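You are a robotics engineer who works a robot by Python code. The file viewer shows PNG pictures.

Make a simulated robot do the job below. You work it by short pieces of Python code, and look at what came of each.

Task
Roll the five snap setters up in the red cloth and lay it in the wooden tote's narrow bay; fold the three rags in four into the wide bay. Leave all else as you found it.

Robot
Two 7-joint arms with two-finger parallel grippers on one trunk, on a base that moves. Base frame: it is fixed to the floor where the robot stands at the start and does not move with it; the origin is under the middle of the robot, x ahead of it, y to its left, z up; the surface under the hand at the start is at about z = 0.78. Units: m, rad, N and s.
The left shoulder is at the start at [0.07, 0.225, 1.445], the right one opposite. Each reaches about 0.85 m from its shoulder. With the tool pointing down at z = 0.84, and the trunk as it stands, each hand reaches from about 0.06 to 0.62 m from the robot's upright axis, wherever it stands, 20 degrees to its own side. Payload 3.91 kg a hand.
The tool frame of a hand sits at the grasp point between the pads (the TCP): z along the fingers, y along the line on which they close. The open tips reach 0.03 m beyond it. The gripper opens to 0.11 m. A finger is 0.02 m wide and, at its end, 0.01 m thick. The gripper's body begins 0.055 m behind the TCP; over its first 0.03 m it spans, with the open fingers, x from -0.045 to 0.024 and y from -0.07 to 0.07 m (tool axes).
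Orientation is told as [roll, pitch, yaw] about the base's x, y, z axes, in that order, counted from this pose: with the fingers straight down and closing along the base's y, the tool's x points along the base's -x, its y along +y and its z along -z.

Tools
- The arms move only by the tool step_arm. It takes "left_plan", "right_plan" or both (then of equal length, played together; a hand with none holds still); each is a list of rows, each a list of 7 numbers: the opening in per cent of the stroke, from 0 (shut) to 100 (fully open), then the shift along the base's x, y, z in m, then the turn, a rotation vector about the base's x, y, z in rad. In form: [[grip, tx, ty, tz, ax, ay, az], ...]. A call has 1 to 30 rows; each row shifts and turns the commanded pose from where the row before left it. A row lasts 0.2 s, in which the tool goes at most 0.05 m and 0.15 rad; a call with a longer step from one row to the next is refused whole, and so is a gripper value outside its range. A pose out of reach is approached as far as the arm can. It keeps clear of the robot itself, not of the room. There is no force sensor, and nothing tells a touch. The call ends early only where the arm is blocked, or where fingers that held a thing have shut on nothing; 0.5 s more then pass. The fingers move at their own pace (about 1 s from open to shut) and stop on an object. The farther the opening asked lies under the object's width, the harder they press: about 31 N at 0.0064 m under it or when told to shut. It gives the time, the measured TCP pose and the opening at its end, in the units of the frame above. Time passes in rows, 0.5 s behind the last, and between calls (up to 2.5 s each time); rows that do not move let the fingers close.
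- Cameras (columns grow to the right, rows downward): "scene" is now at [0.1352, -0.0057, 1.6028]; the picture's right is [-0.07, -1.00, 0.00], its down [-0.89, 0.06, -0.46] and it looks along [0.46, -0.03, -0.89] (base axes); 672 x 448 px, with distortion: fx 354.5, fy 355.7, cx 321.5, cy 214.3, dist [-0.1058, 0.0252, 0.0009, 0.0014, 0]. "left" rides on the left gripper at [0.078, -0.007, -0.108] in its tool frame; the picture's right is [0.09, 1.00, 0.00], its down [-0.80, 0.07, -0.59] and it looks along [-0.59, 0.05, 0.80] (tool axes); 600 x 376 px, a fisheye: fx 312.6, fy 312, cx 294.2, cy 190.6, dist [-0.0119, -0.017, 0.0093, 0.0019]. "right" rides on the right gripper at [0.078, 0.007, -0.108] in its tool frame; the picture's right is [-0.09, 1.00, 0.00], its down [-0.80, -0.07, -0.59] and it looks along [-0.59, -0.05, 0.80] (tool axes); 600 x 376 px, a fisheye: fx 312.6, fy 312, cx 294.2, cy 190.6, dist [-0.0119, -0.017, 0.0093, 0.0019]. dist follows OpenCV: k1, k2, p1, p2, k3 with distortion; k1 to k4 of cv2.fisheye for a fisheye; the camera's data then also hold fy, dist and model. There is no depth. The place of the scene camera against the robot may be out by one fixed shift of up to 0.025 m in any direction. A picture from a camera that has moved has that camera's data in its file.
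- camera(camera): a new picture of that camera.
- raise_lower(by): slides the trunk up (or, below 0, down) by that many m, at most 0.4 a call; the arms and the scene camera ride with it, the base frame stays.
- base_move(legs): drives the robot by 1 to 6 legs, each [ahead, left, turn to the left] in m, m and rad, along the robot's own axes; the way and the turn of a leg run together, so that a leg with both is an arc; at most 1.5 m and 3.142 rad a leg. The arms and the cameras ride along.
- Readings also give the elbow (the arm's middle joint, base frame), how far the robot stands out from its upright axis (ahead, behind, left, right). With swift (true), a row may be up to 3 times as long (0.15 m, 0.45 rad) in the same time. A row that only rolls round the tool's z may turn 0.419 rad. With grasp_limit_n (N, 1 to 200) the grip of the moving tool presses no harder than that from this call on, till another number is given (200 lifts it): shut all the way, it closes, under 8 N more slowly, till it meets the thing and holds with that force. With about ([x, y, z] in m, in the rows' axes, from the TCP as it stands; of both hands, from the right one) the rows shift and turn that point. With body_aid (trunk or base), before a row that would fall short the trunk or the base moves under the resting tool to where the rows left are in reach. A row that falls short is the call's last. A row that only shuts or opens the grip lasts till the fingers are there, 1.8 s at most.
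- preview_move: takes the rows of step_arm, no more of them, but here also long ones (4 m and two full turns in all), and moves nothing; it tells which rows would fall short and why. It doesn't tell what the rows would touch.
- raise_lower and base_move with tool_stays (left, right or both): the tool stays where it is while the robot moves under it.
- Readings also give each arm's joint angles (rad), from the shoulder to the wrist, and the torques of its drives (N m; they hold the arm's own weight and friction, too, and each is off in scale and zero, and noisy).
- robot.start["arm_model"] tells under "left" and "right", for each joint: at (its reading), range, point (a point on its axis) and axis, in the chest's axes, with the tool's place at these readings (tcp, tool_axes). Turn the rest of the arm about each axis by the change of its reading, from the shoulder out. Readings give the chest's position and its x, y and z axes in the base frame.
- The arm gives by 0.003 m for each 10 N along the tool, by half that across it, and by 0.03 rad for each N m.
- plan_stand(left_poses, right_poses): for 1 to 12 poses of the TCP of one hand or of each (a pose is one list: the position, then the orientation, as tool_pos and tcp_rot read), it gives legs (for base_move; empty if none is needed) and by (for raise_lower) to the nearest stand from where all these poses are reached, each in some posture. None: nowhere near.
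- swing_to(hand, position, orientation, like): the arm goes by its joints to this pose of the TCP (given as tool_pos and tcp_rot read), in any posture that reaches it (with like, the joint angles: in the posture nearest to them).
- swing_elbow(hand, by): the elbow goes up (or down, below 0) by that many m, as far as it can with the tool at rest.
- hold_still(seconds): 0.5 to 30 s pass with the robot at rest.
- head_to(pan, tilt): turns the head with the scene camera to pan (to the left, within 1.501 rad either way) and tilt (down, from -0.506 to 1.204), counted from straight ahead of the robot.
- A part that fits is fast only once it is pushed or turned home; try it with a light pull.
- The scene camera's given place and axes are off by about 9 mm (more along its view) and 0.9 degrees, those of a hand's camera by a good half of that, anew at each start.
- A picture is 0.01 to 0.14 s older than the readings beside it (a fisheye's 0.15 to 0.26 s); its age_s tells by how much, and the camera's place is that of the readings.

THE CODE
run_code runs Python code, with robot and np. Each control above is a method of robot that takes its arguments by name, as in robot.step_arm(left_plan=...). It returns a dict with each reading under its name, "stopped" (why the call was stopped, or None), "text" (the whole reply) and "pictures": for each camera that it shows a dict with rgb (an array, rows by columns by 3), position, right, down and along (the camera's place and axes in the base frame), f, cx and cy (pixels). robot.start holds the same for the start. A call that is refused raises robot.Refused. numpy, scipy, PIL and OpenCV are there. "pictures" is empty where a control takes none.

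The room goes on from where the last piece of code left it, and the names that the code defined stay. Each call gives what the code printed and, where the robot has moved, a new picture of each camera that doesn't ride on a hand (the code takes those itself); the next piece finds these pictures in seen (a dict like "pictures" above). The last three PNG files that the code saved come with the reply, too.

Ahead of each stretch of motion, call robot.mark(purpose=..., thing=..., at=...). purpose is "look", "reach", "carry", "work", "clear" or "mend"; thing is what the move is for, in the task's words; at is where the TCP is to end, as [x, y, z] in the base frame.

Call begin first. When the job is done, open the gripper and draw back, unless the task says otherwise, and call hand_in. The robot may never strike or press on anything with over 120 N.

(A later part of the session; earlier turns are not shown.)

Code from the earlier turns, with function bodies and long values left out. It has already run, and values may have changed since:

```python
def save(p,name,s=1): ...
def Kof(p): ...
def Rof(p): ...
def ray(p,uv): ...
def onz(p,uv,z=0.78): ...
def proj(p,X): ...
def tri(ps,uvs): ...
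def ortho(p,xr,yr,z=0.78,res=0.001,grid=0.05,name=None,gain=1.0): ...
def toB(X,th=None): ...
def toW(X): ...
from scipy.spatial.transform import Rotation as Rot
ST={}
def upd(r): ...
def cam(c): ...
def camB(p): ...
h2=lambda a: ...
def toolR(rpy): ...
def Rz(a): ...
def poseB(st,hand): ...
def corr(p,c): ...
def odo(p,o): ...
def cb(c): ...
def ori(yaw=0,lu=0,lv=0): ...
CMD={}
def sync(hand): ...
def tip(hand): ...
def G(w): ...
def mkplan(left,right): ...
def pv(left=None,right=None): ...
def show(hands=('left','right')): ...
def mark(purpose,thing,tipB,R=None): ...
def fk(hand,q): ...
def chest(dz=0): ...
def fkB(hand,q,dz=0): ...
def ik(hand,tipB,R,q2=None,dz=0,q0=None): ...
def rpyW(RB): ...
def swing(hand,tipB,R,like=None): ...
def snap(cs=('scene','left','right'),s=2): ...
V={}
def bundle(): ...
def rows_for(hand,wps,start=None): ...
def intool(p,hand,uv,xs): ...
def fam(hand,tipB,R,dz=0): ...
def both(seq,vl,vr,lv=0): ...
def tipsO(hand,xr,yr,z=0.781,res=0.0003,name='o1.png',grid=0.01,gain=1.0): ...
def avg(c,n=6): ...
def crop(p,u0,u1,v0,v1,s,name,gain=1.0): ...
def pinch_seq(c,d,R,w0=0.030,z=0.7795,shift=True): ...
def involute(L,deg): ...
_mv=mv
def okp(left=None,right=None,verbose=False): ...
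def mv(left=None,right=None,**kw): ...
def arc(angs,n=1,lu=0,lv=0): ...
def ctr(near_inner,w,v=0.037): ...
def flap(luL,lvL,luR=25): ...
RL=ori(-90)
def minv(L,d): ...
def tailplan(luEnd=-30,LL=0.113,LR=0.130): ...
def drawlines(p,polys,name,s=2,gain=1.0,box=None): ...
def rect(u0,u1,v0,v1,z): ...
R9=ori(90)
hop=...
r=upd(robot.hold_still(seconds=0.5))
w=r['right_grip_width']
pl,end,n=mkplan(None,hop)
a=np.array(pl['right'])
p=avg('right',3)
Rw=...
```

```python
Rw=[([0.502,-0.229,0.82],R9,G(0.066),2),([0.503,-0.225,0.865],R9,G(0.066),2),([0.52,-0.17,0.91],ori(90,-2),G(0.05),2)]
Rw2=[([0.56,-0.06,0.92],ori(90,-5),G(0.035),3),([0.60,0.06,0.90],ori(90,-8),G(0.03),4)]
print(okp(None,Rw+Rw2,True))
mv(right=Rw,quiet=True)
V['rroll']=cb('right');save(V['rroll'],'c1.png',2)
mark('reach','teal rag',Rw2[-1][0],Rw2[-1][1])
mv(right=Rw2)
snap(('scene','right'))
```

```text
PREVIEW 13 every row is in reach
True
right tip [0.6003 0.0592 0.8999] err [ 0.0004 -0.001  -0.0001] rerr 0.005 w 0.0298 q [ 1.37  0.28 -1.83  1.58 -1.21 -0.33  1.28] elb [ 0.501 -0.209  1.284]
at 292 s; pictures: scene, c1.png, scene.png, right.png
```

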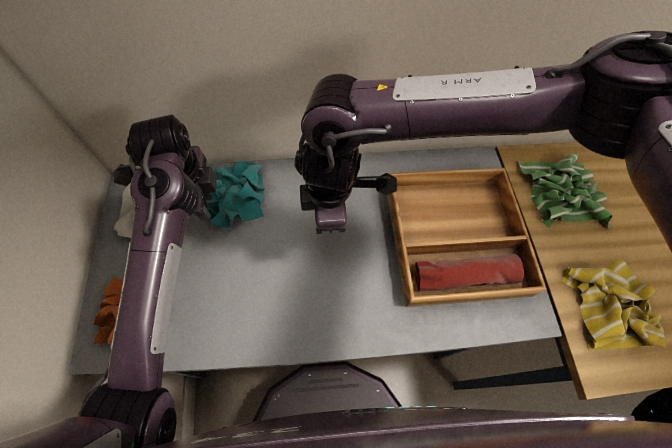

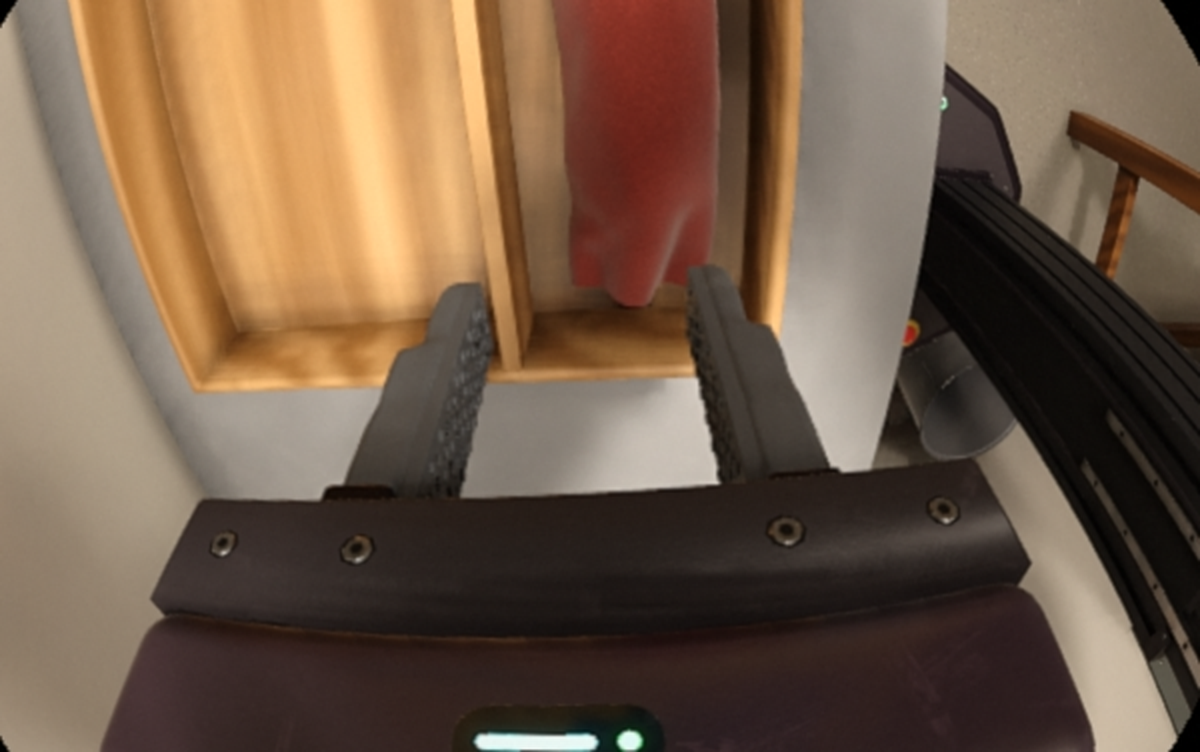

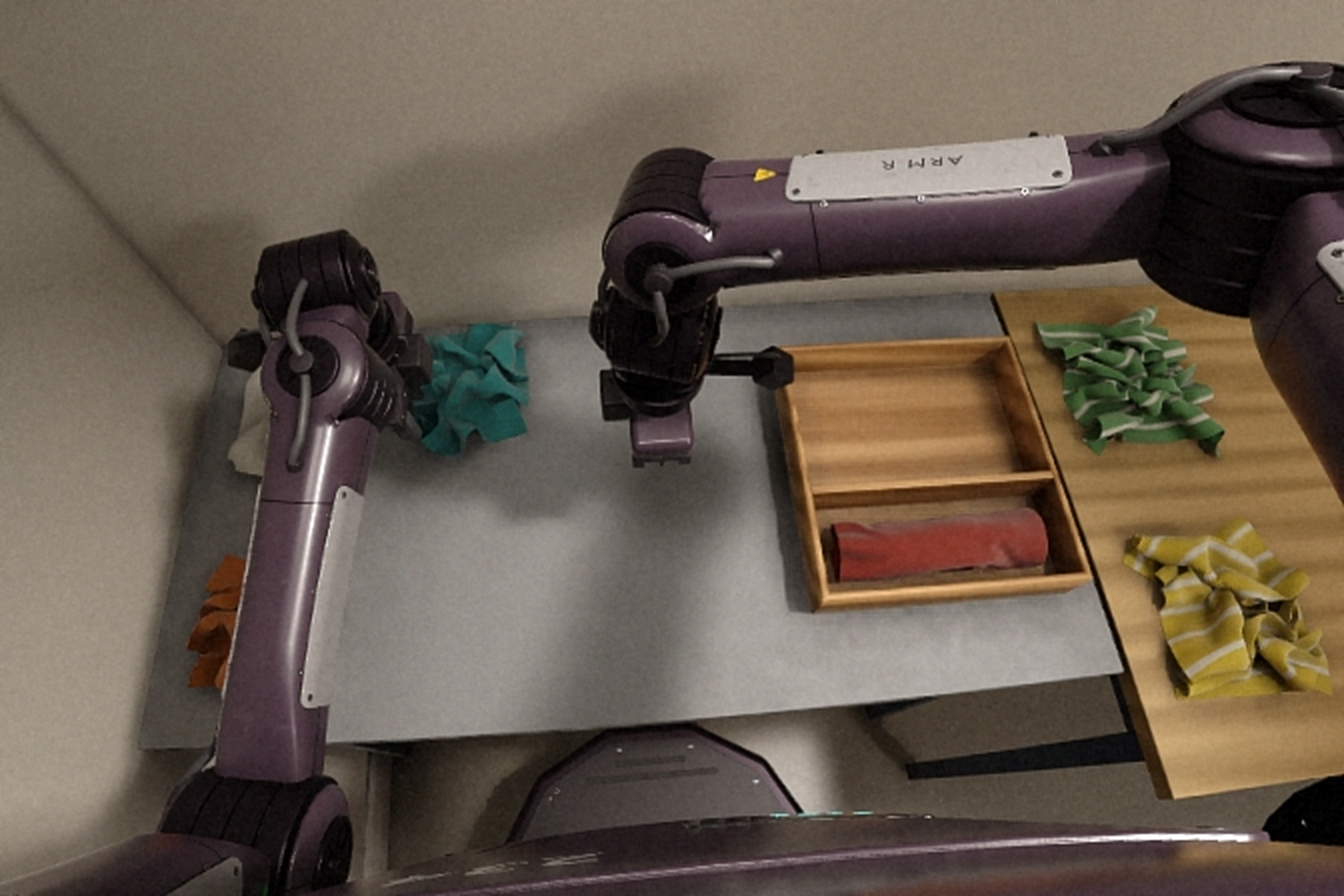

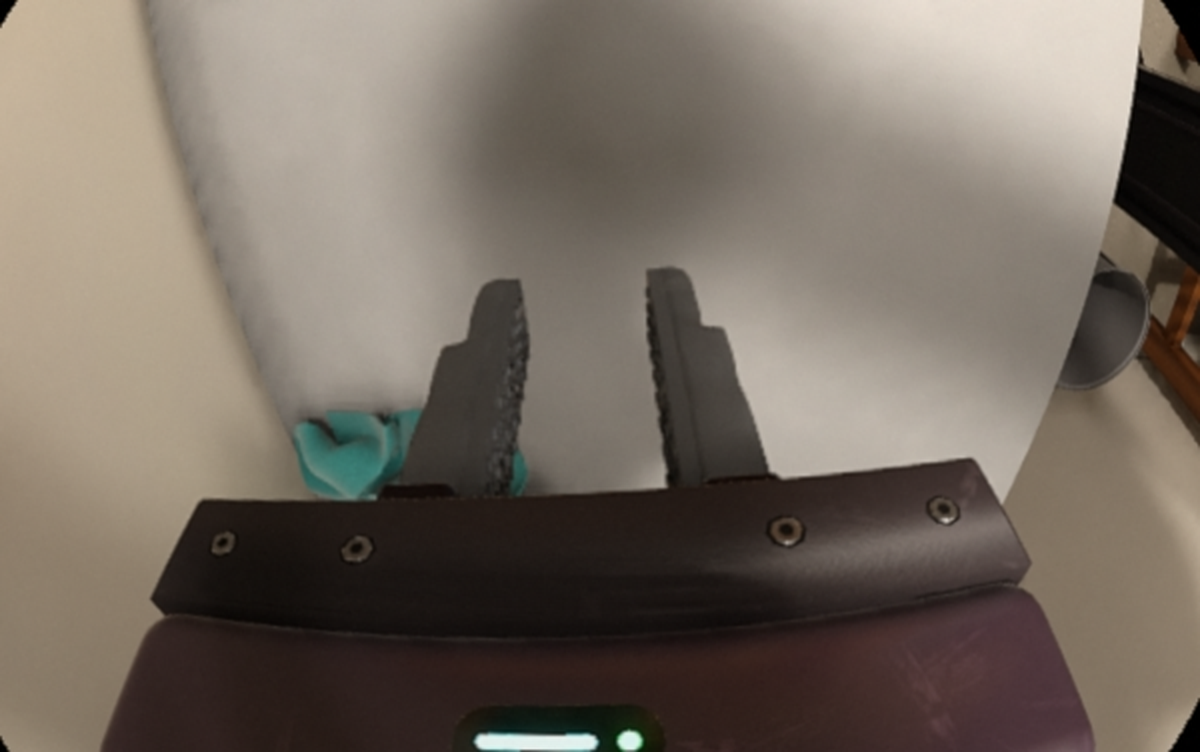

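```python
V['left']=avg('left',6);V['scene']=avg('scene',8)
crop(V['left'],285,485,20,205,5,'c1.png',1.5)
crop(V['scene'],195,275,152,236,11,'c2.png',1.7)
```

```text
at 292 s; pictures: c1.png, c2.png
```

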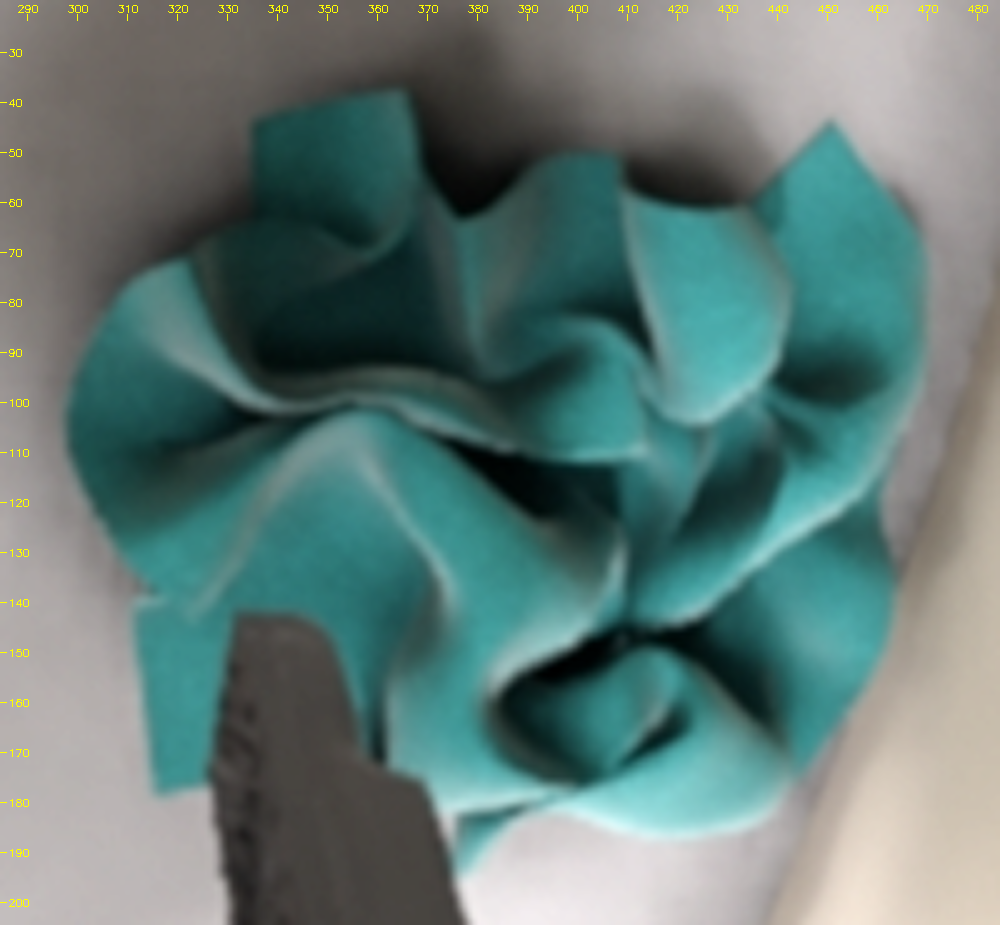

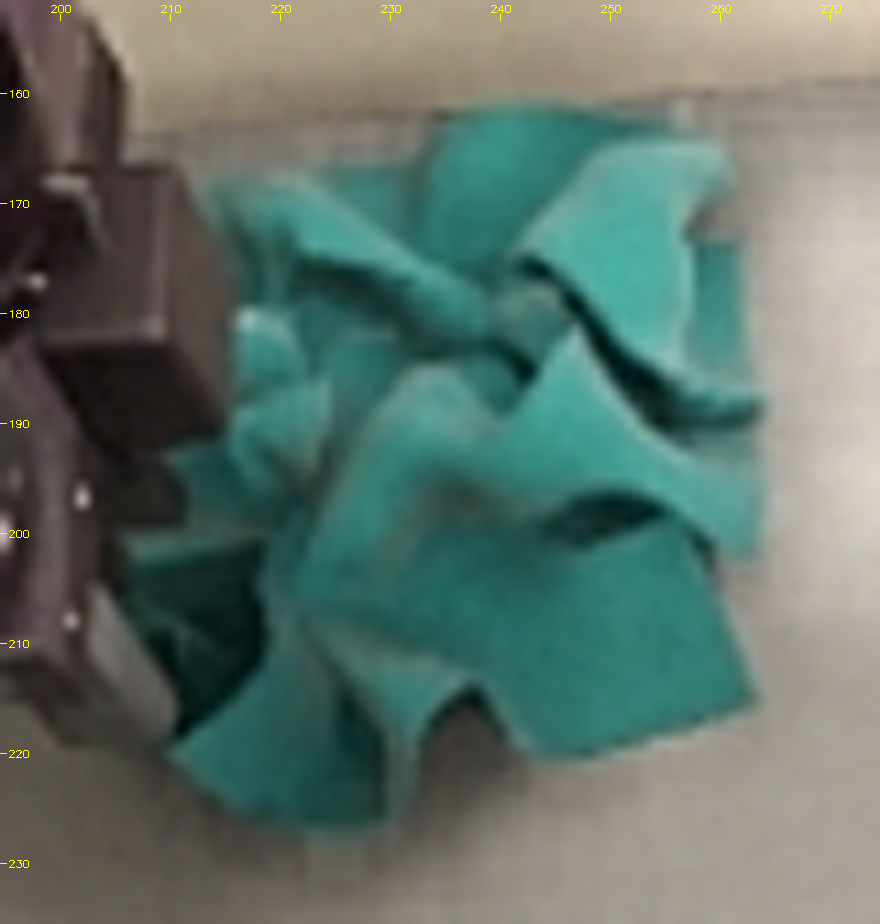

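```python
p=V['left']
for nm,px in[('NL',(335,44)),('crest',(366,38)),('NR',(316,178)),('FL',(451,44)),('e1',(335,63)),('valley',(377,62))]:
    print(nm,[np.round(onz(p,px,z)[0][:2],4) for z in(0.781,0.79,0.80,0.81)])
# earlier scene picture (arm not in the way) is not kept, so draw orthos from the left camera
a=ortho(p,(0.63,0.85),(0.16,0.38),z=0.782,res=0.0003,grid=0.01,name='o1.png',gain=1.4)
for lu in(0,-10,-20,-30):
    Rw=[([0.66,0.15,0.87],ori(90,lu*0.7),G(0.03),3),([0.70,0.21,0.83],ori(90,lu),G(0.03),3),([0.70,0.21,0.7795],ori(90,lu),G(0.03),2)]
    print('R',lu,okp(None,Rw))
    Lw=[([0.70,0.33,0.85],ori(-90,lu),G(0.03),4),([0.715,0.34,0.785],ori(-90,lu),G(0.03),3)]
    print('L',lu,okp(Lw,None))
```

```text
NL [array([0.6763, 0.3305]), array([0.6745, 0.3319]), array([0.6724, 0.3334]), array([0.6704, 0.3349])]
crest [array([0.7019, 0.3392]), array([0.6991, 0.3403]), array([0.6961, 0.3414]), array([0.6931, 0.3426])]
NR [array([0.6754, 0.196 ]), array([0.6736, 0.202 ]), array([0.6715, 0.2088]), array([0.6695, 0.2155])]
FL [array([0.784 , 0.3495]), array([0.7784, 0.3502]), array([0.7722, 0.351 ]), array([0.766 , 0.3518])]
e1 [array([0.6783, 0.3138]), array([0.6764, 0.3158]), array([0.6743, 0.3179]), array([0.6722, 0.3201])]
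valley [array([0.715 , 0.3193]), array([0.7118, 0.321 ]), array([0.7083, 0.323 ]), array([0.7047, 0.3249])]
PREVIEW 8 right hand would fall short: row 4, 5, 6, 7, 8 (row 4: the arm would meet the robot's body; short by 0.015 m and 0.0 rad; no clear posture reaches the last pose from here; it does with the base 0.071 m ahead and 0.071 to the left;
R 0 False
L 0 True
PREVIEW 8 right hand would fall short: row 5, 6, 8 (row 5: the arm would meet the robot's body; short by 0.021 m and 0.017 rad; the last pose is in reach with the trunk moved by -0.2 m; with body_aid the robot looks for a place from which t
R -10 False
L -10 True
PREVIEW 8 right hand would fall short: row 6, 8 (row 6: the arm would meet the robot's body; short by 0.017 m and 0.035 rad; the last pose is in reach with the trunk moved by -0.1 m; with body_aid the robot looks for a place from which the 
R -20 False
L -20 True
PREVIEW 8 right hand would fall short: row 6 (row 6: the arm would meet the other arm; short by 0.006 m and 0.017 rad; the last pose is in reach with the trunk moved by -0.1 m; with body_aid the robot looks for a place from which the rows a
R -30 False
L -30 True
at 292 s; pictures: scene, o1.png
```

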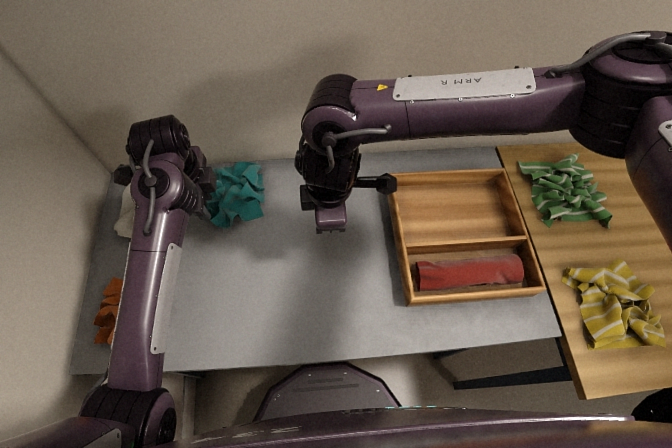

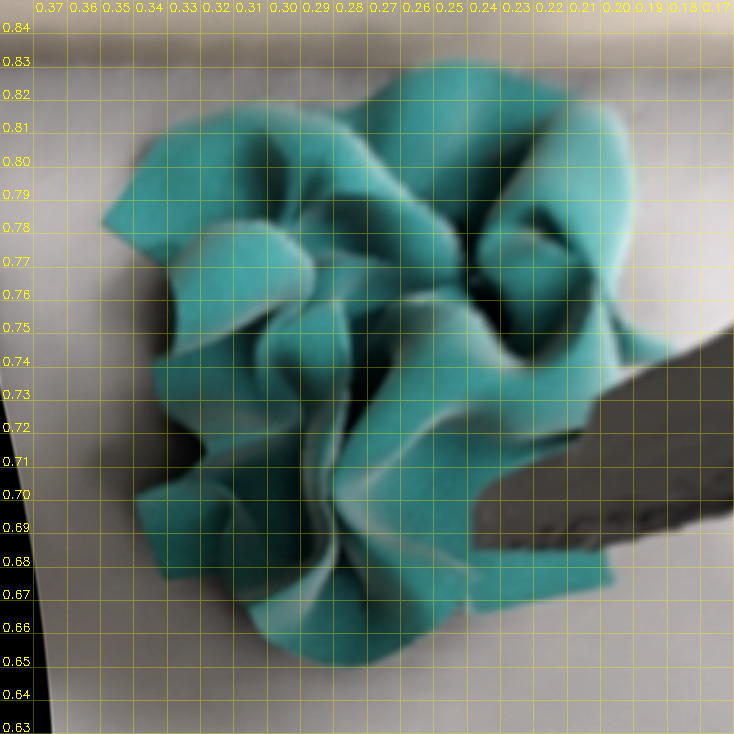

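```python
def reach1(hand,tipB,R):
    t=tip(hand);mid=(t+np.array(tipB))/2;mid[2]=max(t[2],0.86)
    w=[(mid,Rot.from_matrix(CMD[hand][1]).as_matrix(),None,5),(tipB,R,None,9)]
    pl,end,n=mkplan(*( (w,None) if hand=='left' else (None,w)))
    r=robot.preview_move(**{hand+'_plan':pl[hand]});tx=r['text']
    if 'every row is in reach' in tx: return 'ok'
    if 'other arm' in tx: return 'oa'
    if 'another posture' in tx: return 'ap'
    return '--'
import io,contextlib
vs=[0.30,0.26,0.22,0.18,0.14,0.10,0.06]
print('right  ',vs)
for u in(0.72,0.66,0.60,0.54,0.48,0.42):
    with contextlib.redirect_stdout(io.StringIO()):
        row=[reach1('right',[u,v,0.78],ori(90)) for v in vs];row2=[reach1('right',[u,v,0.78],ori(90,0,-15)) for v in vs]
    print(u,row,row2)
vs=[0.22,0.18,0.14,0.10,0.06,0.02,-0.02]
print('left  ',vs)
for u in(0.72,0.66,0.60,0.54,0.48,0.42):
    with contextlib.redirect_stdout(io.StringIO()):
        row=[reach1('left',[u,v,0.78],ori(-90)) for v in vs]
    print(u,row)
print({k:v for k,v in ST.items() if 'stands' in k or 'trunk' in k or 'robot' in k})
```

```text
right   [0.3, 0.26, 0.22, 0.18, 0.14, 0.1, 0.06]
0.72 ['--', '--', '--', '--', '--', '--', 'ap'] ['--', '--', '--', '--', '--', 'ok', 'ok']
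0.66 ['--', '--', '--', '--', '--', 'ok', 'ok'] ['--', '--', '--', 'ok', 'ok', 'ok', 'ok']
0.6 ['oa', 'oa', '--', 'ap', 'ok', 'ok', 'ok'] ['oa', '--', 'ok', 'ok', 'ok', 'ok', 'ok']
0.54 ['oa', 'oa', 'oa', 'ok', 'ok', 'ok', 'ok'] ['oa', 'ok', 'ok', 'ok', 'ok', 'ok', 'ok']
0.48 ['oa', 'oa', 'oa', 'ok', 'ok', 'ok', 'ok'] ['oa', 'ok', 'ok', 'ok', 'ok', 'ok', 'ok']
0.42 ['oa', 'oa', 'oa', 'ok', 'ok', 'ok', 'ok'] ['oa', 'ok', 'ok', 'ok', 'ok', 'ok', 'ok']
left   [0.22, 0.18, 0.14, 0.1, 0.06, 0.02, -0.02]
0.72 ['ok', 'ok', 'ok', 'ok', '--', 'oa', 'oa']
0.66 ['ok', 'ok', 'ok', 'oa', 'oa', 'oa', '--']
0.6 ['ok', 'ok', 'oa', 'oa', 'oa', 'oa', 'oa']
0.54 ['ok', 'ok', 'ok', 'oa', 'oa', 'oa', 'oa']
0.48 ['ok', 'ok', 'ok', 'ok', 'oa', 'oa', 'oa']
0.42 ['ok', 'ok', 'ok', 'ok', 'ok', 'ok', 'ok']
{'trunk travel left (down, up)': [-0.843, 0.097], 'robot x, y, heading': [0.1541, 0.0498, -0.194], 'stands out': [0.55, 0.26, 0.31, 0.36]}
at 292 s; pictures: scene
```

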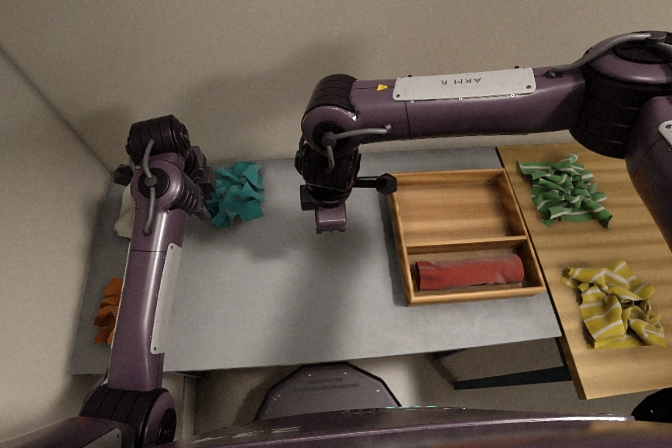

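```python
V['l0']=V['left']
Lw=[([0.675,0.318,0.865],ori(-90,-2),G(0.036),2),([0.695,0.329,0.825],ori(-90,0),G(0.04),3)]
mark('reach','teal rag',[0.696,0.329,0.784],ori(-90))
mv(left=Lw)
robot.hold_still(seconds=0.5)
V['left']=avg('left',4);save(V['left'],'left.png',2)
a=tipsO('left',(0.63,0.77),(0.25,0.39),z=0.79,res=0.0002,name='o1.png',gain=1.4)
```

```text
left tip [0.6964 0.3295 0.8251] err [0.0013 0.0007 0.0001] rerr 0.008 w 0.0388 q [ 0.34 -0.    0.03  1.22  0.21 -1.55 -1.8 ] elb [0.333 0.306 1.072]
at 294 s; pictures: scene, left.png, o1.png
```

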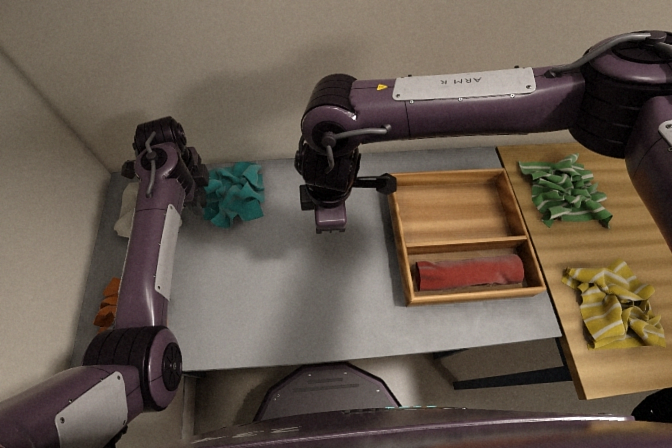

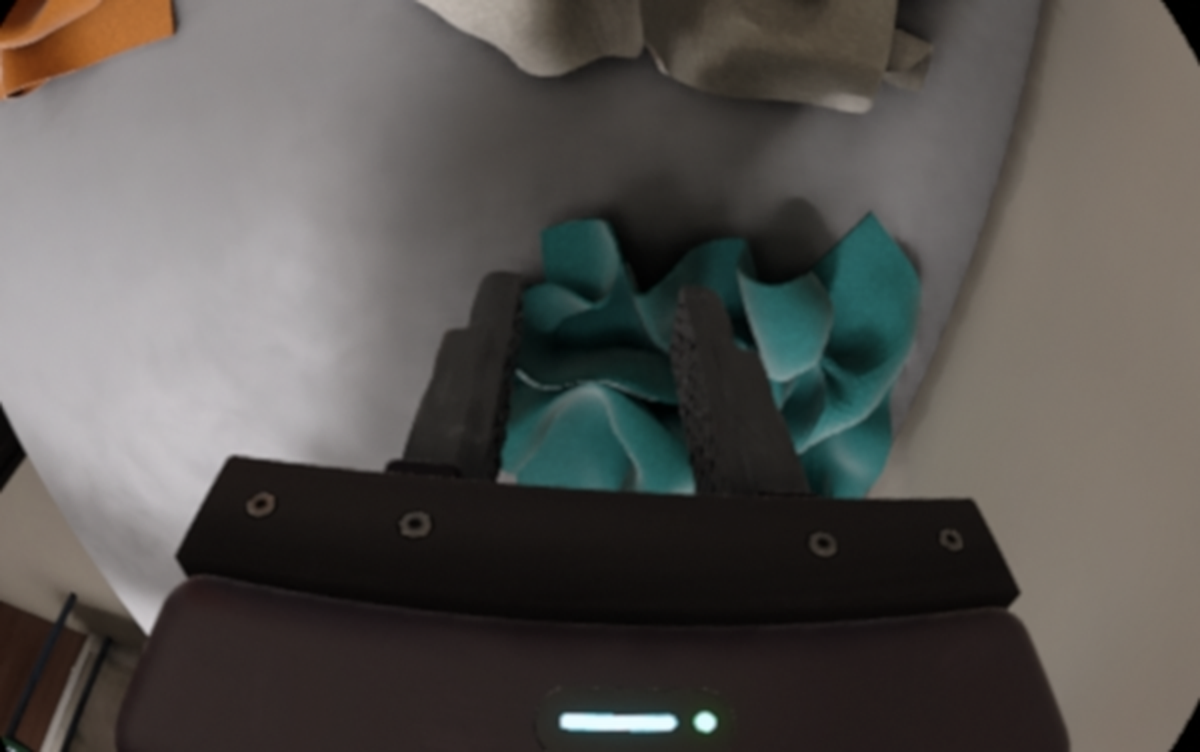

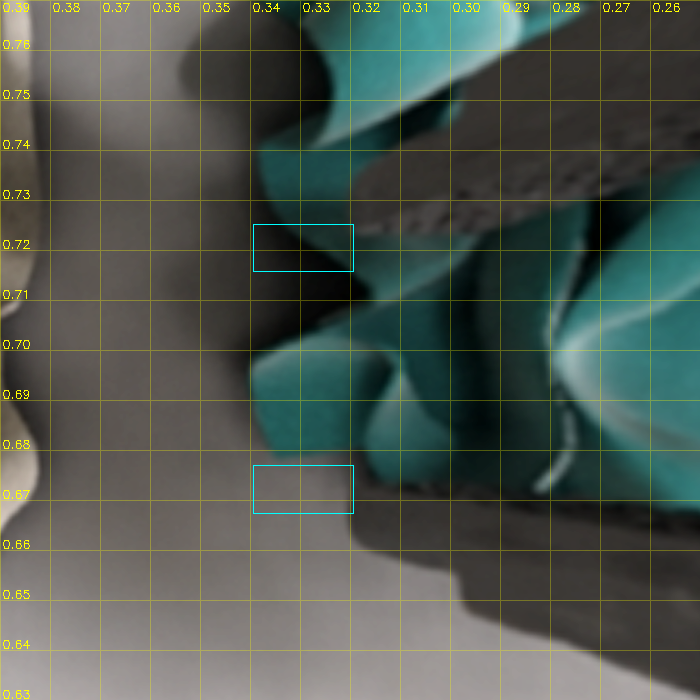

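```python
crop(V['left'],255,345,95,175,11,'c1.png',2.2)
crop(V['l0'],315,405,25,105,11,'c2.png',2.0)
for nm,a,b in[('corner',(335,44),(271.5,116)),('crest',(366,38),(303,110)),('valley',(377,62),(321,146)),('crest2',(408,51),(372,120)),('FL',(451,44),(435,106))]:
    X,e=tri([V['l0'],V['left']],[a,b]);print(nm,X.round(4),e)
```

```text
corner [0.678  0.3292 0.776 ] [0.0008, 0.0008]
crest [0.6979 0.3408 0.7932] [0.0003, 0.0003]
valley [0.7093 0.3223 0.7999] [0.0011, 0.0011]
crest2 [0.7441 0.3332 0.7776] [0.0006, 0.0006]
FL [0.7878 0.349  0.7756] [0.0004, 0.0004]
at 294 s; pictures: c1.png, c2.png
```

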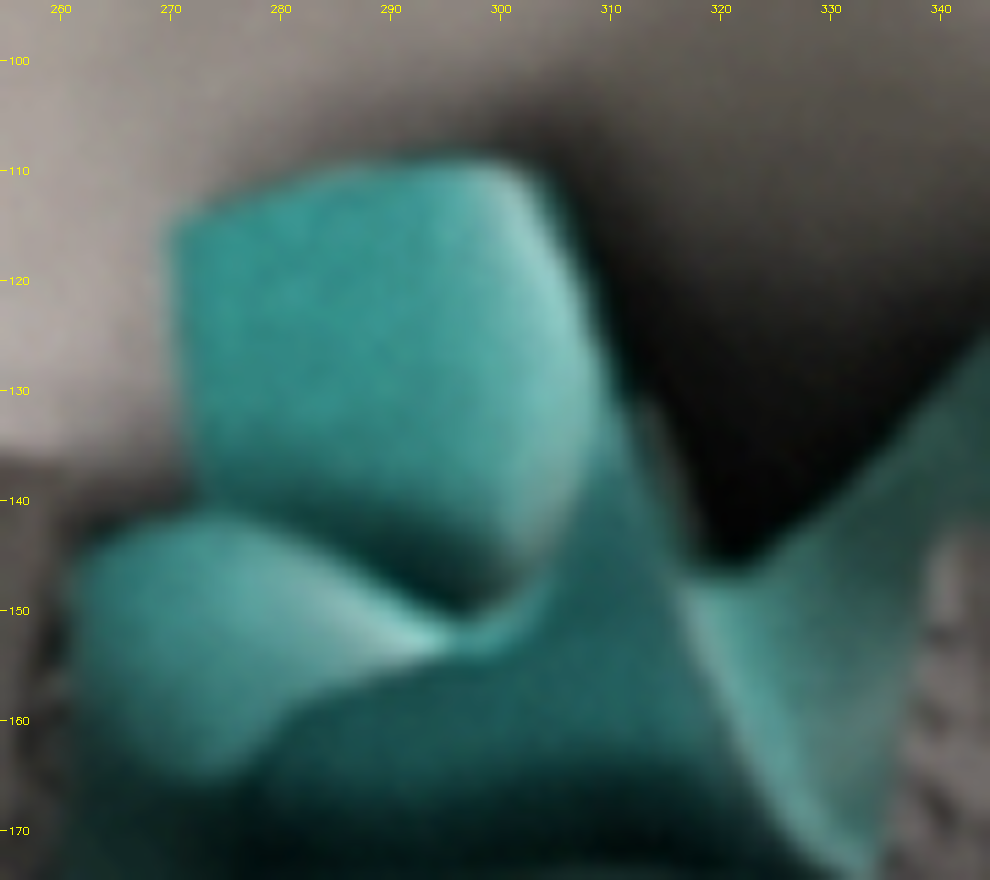

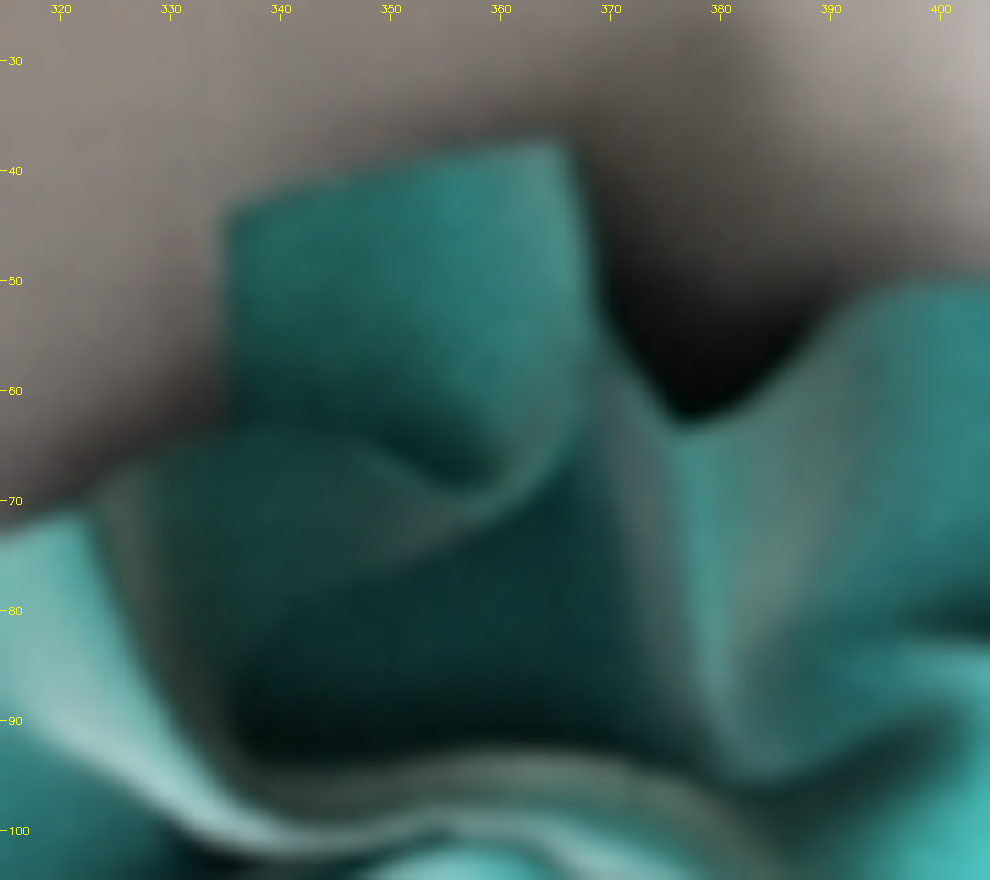

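```python
cl=[0.688,0.3275]
Lw=[([cl[0]+0.001,cl[1],0.806],RL,G(0.028),2),([cl[0],cl[1],0.7798],RL,G(0.028),4)]
mv(left=Lw)
V['left']=avg('left',3);save(V['left'],'left.png',2)
a=tipsO('left',(0.63,0.77),(0.25,0.39),z=0.783,res=0.0002,name='o1.png',gain=1.6)
```

```text
left tip [0.6893 0.3281 0.782 ] err [0.001  0.0008 0.0022] rerr 0.011 w 0.0278 q [ 0.33 -0.02  0.05  1.11  0.18 -1.43 -1.8 ] elb [0.332 0.302 1.071]
at 295 s; pictures: scene, left.png, o1.png
```

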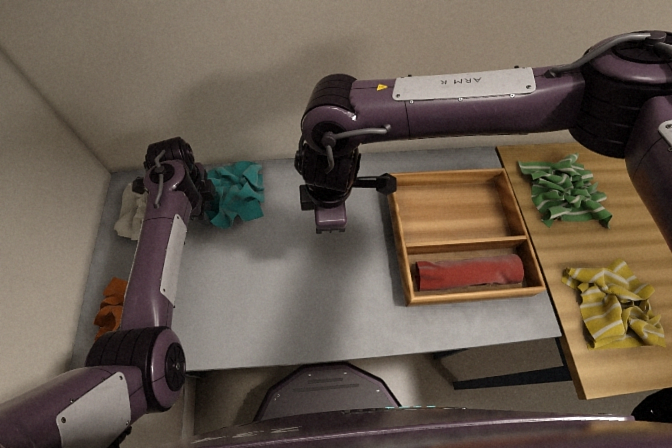

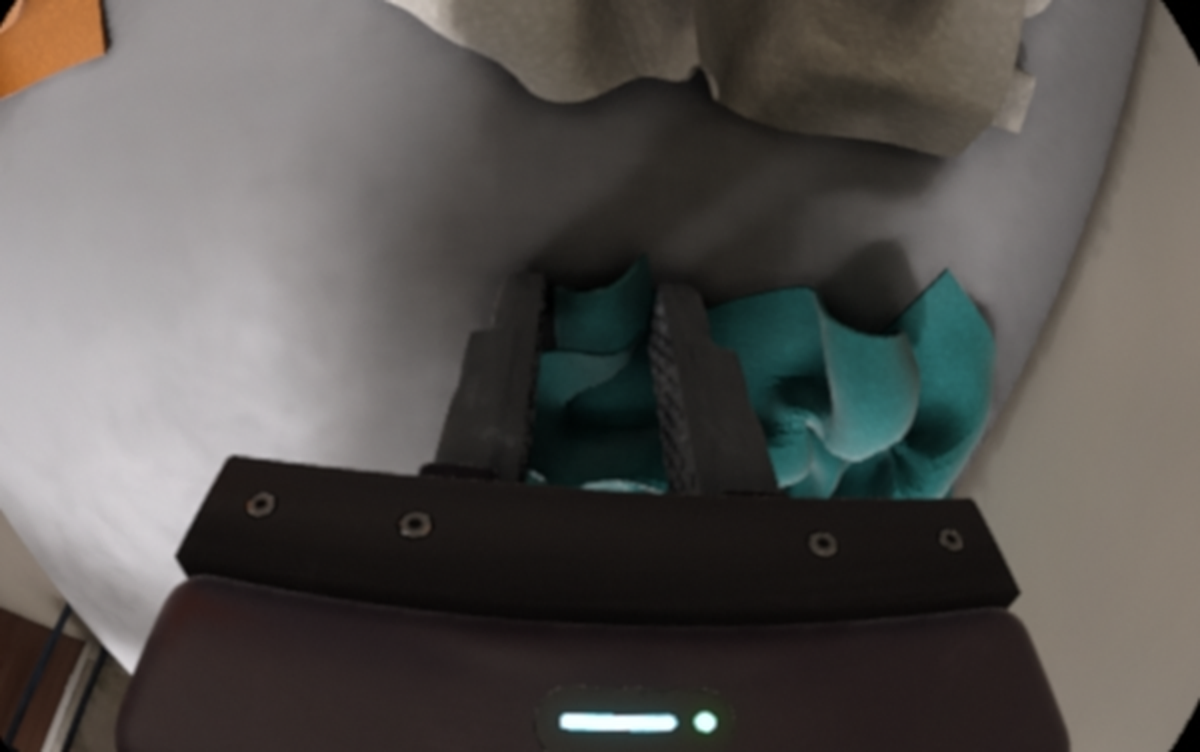

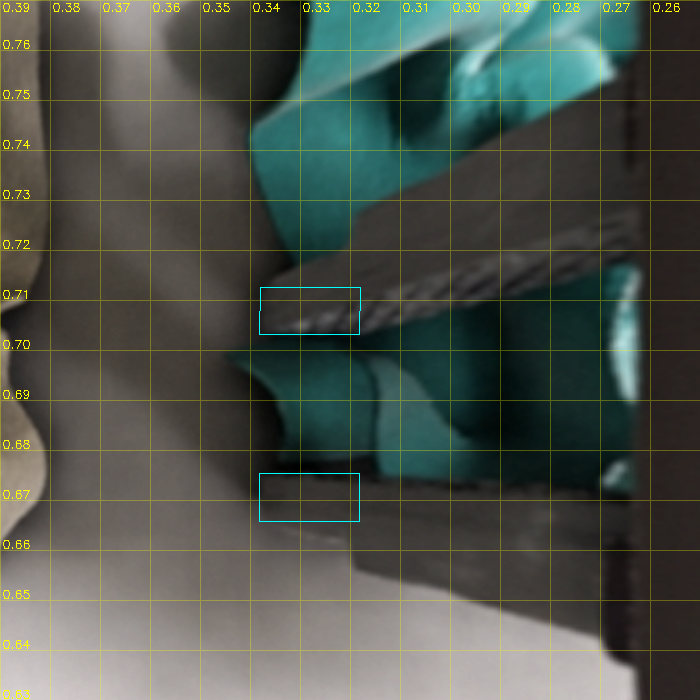

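```python
Lw=pinch_seq(cl,(1,0),ori(-90,-2),0.028,0.7795)
mv(left=Lw)
V['left']=avg('left',3);save(V['left'],'left.png',2)
a=tipsO('left',(0.63,0.77),(0.25,0.39),z=0.783,res=0.0002,name='o1.png',gain=1.6)
```

```text
left tip [0.7021 0.3283 0.7819] err [0.0014 0.001  0.0024] rerr 0.008 w 0.0034 q [ 0.36 -0.02  0.06  1.07  0.17 -1.39 -1.79] elb [0.339 0.301 1.074]
at 297 s; pictures: scene, left.png, o1.png
```

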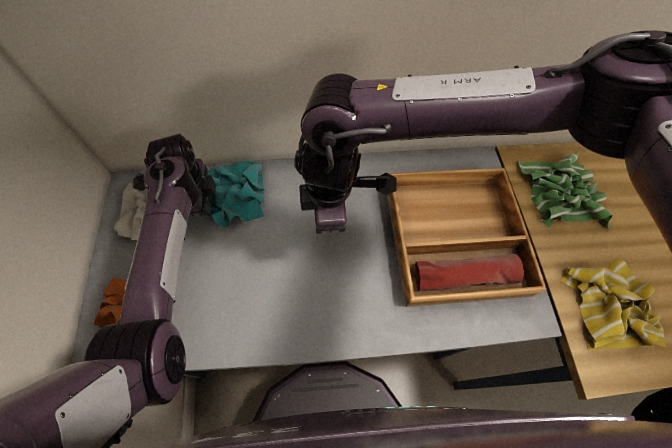

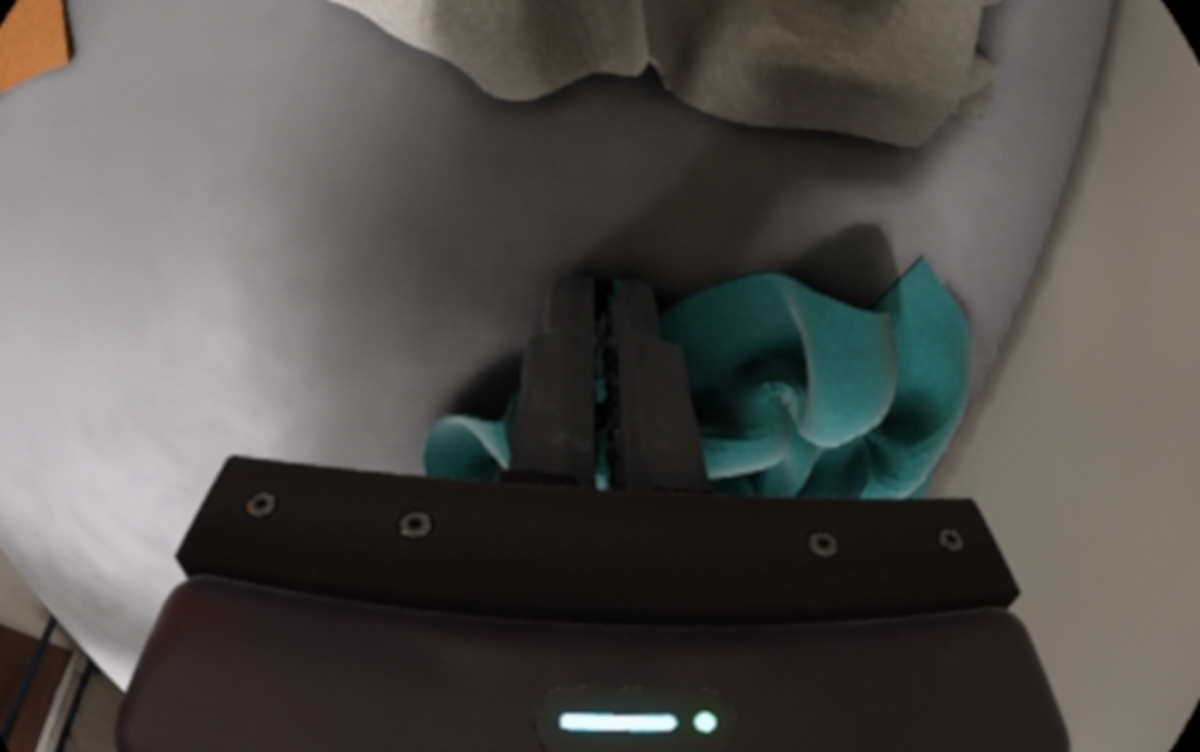

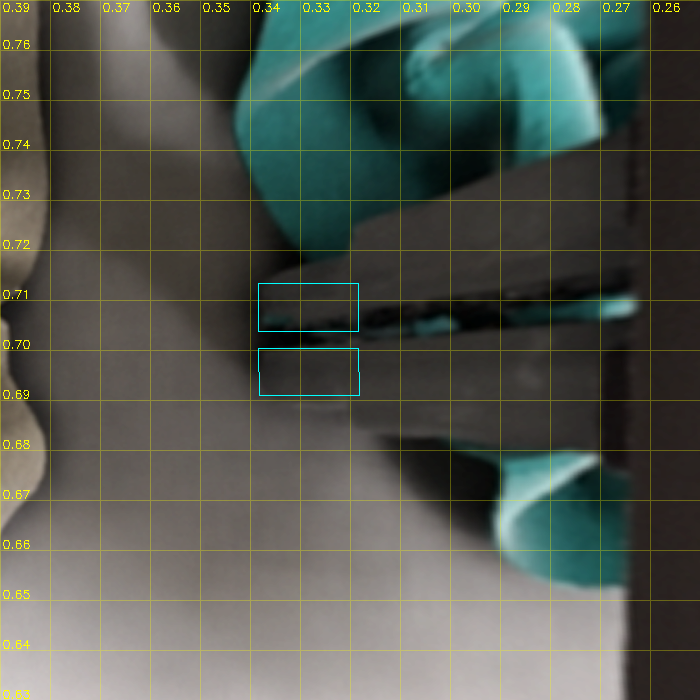

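```python
def oriL(yaw,tilt):
    "tilt about the closing axis; tilt>0: top leans toward the camera side (tool +x)"
    R=ori(yaw);return Rot.from_rotvec(-np.radians(tilt)*R[:,1]).as_matrix()@R
R=oriL(101,30);print(-R[:,2])
for tilt in(20,25,30,35,40):
    R=oriL(101,tilt);z=0.7795+0.01*np.sin(np.radians(tilt))
    Rw=[([0.65,0.13,0.87],oriL(96,tilt*0.6),G(0.03),4),([0.695,0.212,0.825],R,G(0.03),4),([0.697,0.218,z],R,G(0.03),2),([0.71,0.22,z],R,0,2)]
    print(tilt,okp(None,Rw))
```

```text
[ 0.0954 -0.4908  0.866 ]
PREVIEW 12 right hand would fall short: row 8, 9, 10, 11, 12 (row 8: the arm would meet the robot's body; short by 0.01 m and 0.017 rad; the last pose is in reach with the trunk moved by -0.2 m; with body_aid the robot looks for a place from
20 False
PREVIEW 12 right hand would fall short: row 9, 10, 11, 12 (row 9: the arm would meet the robot's body; short by 0.025 m and 0.0 rad; the last pose is in reach with the trunk moved by -0.2 m; with body_aid the robot looks for a place from whi
25 False
PREVIEW 12 right hand would fall short: row 9, 10, 11, 12 (row 9: joint 3 at its end (1 is at the shoulder); short by 0.012 m and 0.0 rad; the last pose is in reach with the trunk moved by -0.2 m; with body_aid the robot looks for a place fr
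30 False
PREVIEW 12 right hand would fall short: row 9, 10, 11, 12 (row 9: the arm is stretched; short by 0.012 m and 0.0 rad; the last pose is in reach with the trunk moved by -0.2 m; with body_aid the robot looks for a place from which the rows are
35 False
PREVIEW 12 right hand would fall short: row 9, 10, 11, 12 (row 9: the arm is stretched; short by 0.014 m and 0.0 rad; the last pose is in reach with the trunk moved by -0.2 m; with body_aid the robot looks for a place from which the rows are
40 False
at 297 s; pictures: scene
```

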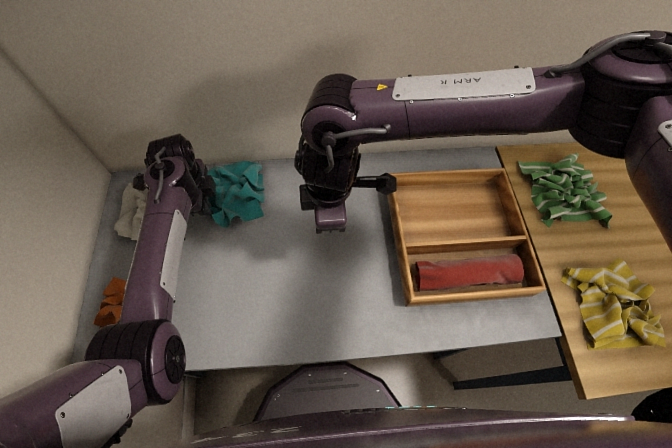

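```python
Lw=[([0.69,0.328,0.792],ori(-90,-4),0,1),([0.60,0.322,0.797],ori(-90,-6),0,3),([0.50,0.305,0.795],ori(-90,-6),0,3),([0.405,0.275,0.79],ori(-90,-6),0,4)]
mark('carry','teal rag',Lw[-1][0],Lw[-1][1])
mv(left=Lw)
snap(('scene','left','right'))
```

```text
left tip [0.406  0.2761 0.7906] err [0.0009 0.0012 0.0006] rerr 0.007 w 0.0032 q [-0.7   0.   -0.15  2.05  0.32 -1.23 -1.76] elb [0.036 0.303 1.107]
at 300 s; pictures: scene, scene.png, left.png, right.png
```

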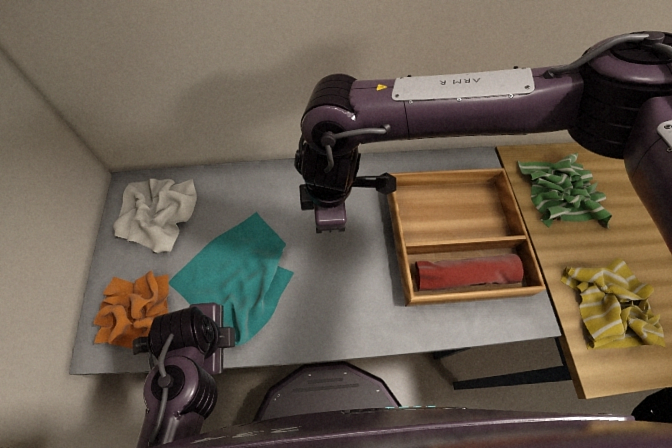

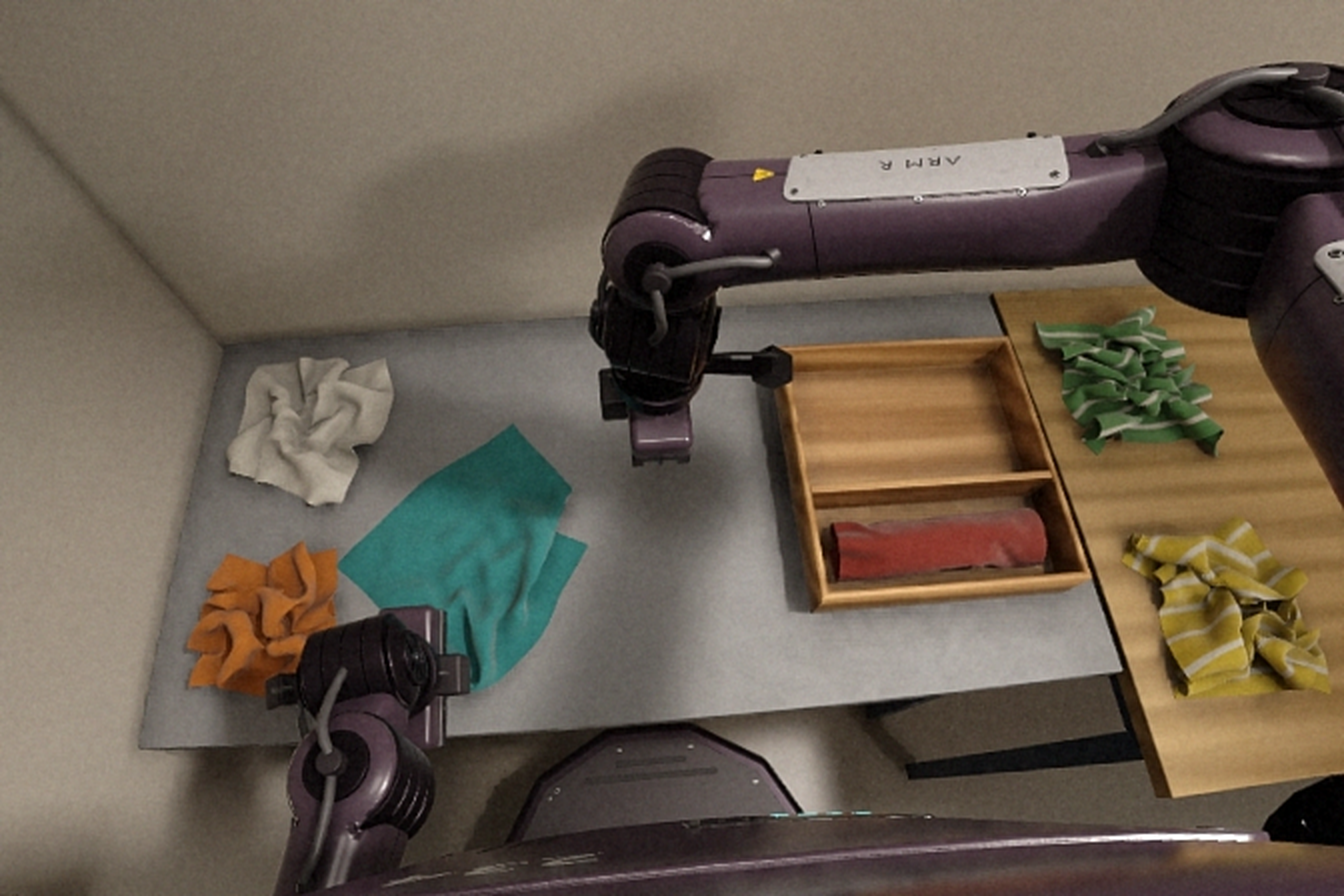

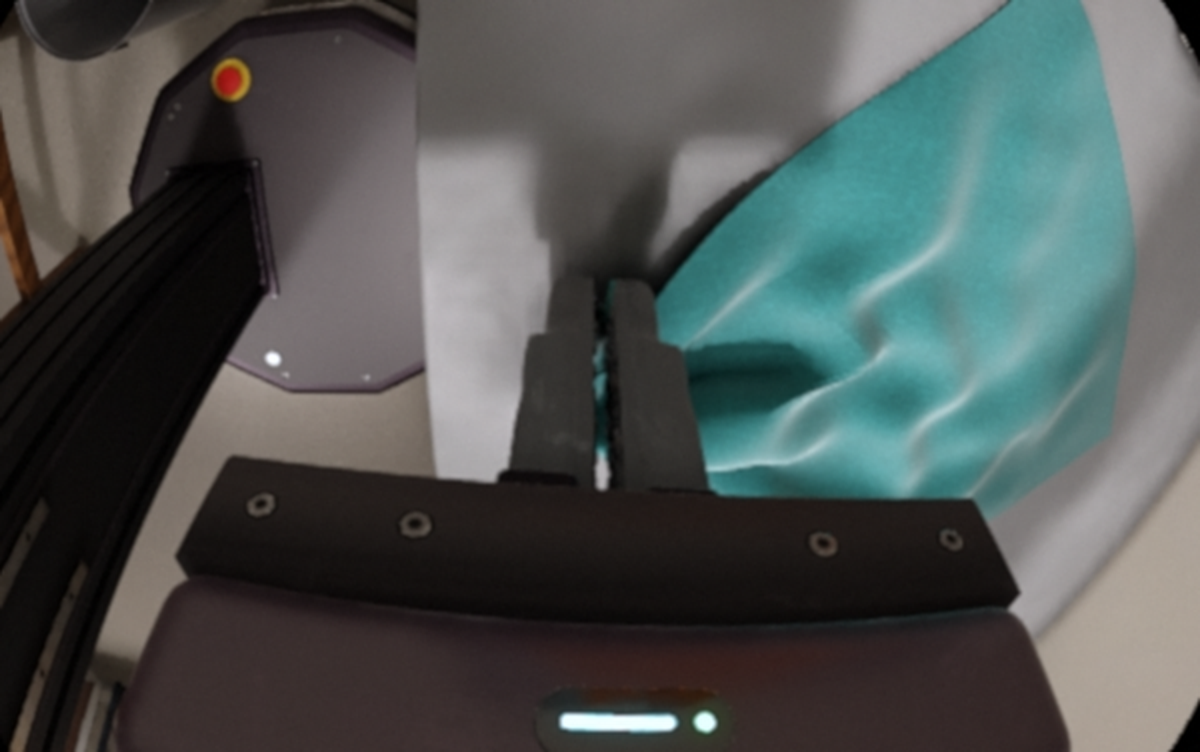

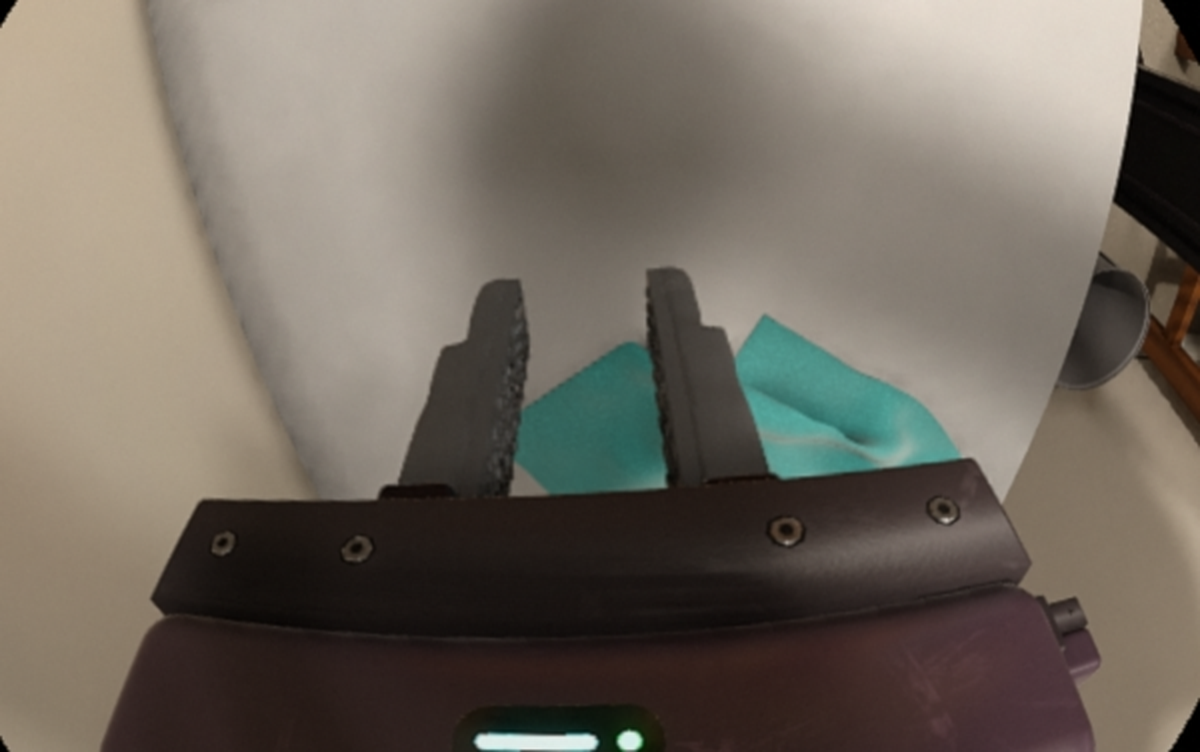

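```python
V['scene']=avg('scene',6);V['right']=avg('right',3)
c=ortho(V['scene'],(0.35,0.85),(0.08,0.60),z=0.782,res=0.0005,grid=0.02,name='o3.png',gain=1.4)
b=ortho(V['right'],(0.40,0.72),(0.08,0.30),z=0.782,res=0.0003,grid=0.01,name='o2.png',gain=1.2)
for nm,px in[('FL',(338,567)),('FR',(513,424)),('NR',(587,545))]: print(nm,onz(V['scene'],h2(px),0.782)[0].round(4))
print('NR',onz(V['right'],h2((766,314)),0.782)[0].round(4),'FR',onz(V['left'],h2((1112,438)),0.782)[0].round(4))
```

```text
FL [0.5327 0.3987 0.782 ]
FR [0.6888 0.2123 0.782 ]
NR [0.5382 0.1338 0.782 ]
NR [0.5373 0.1304 0.782 ] FR [0.685  0.2126 0.782 ]
at 300 s; pictures: o3.png, o2.png
```

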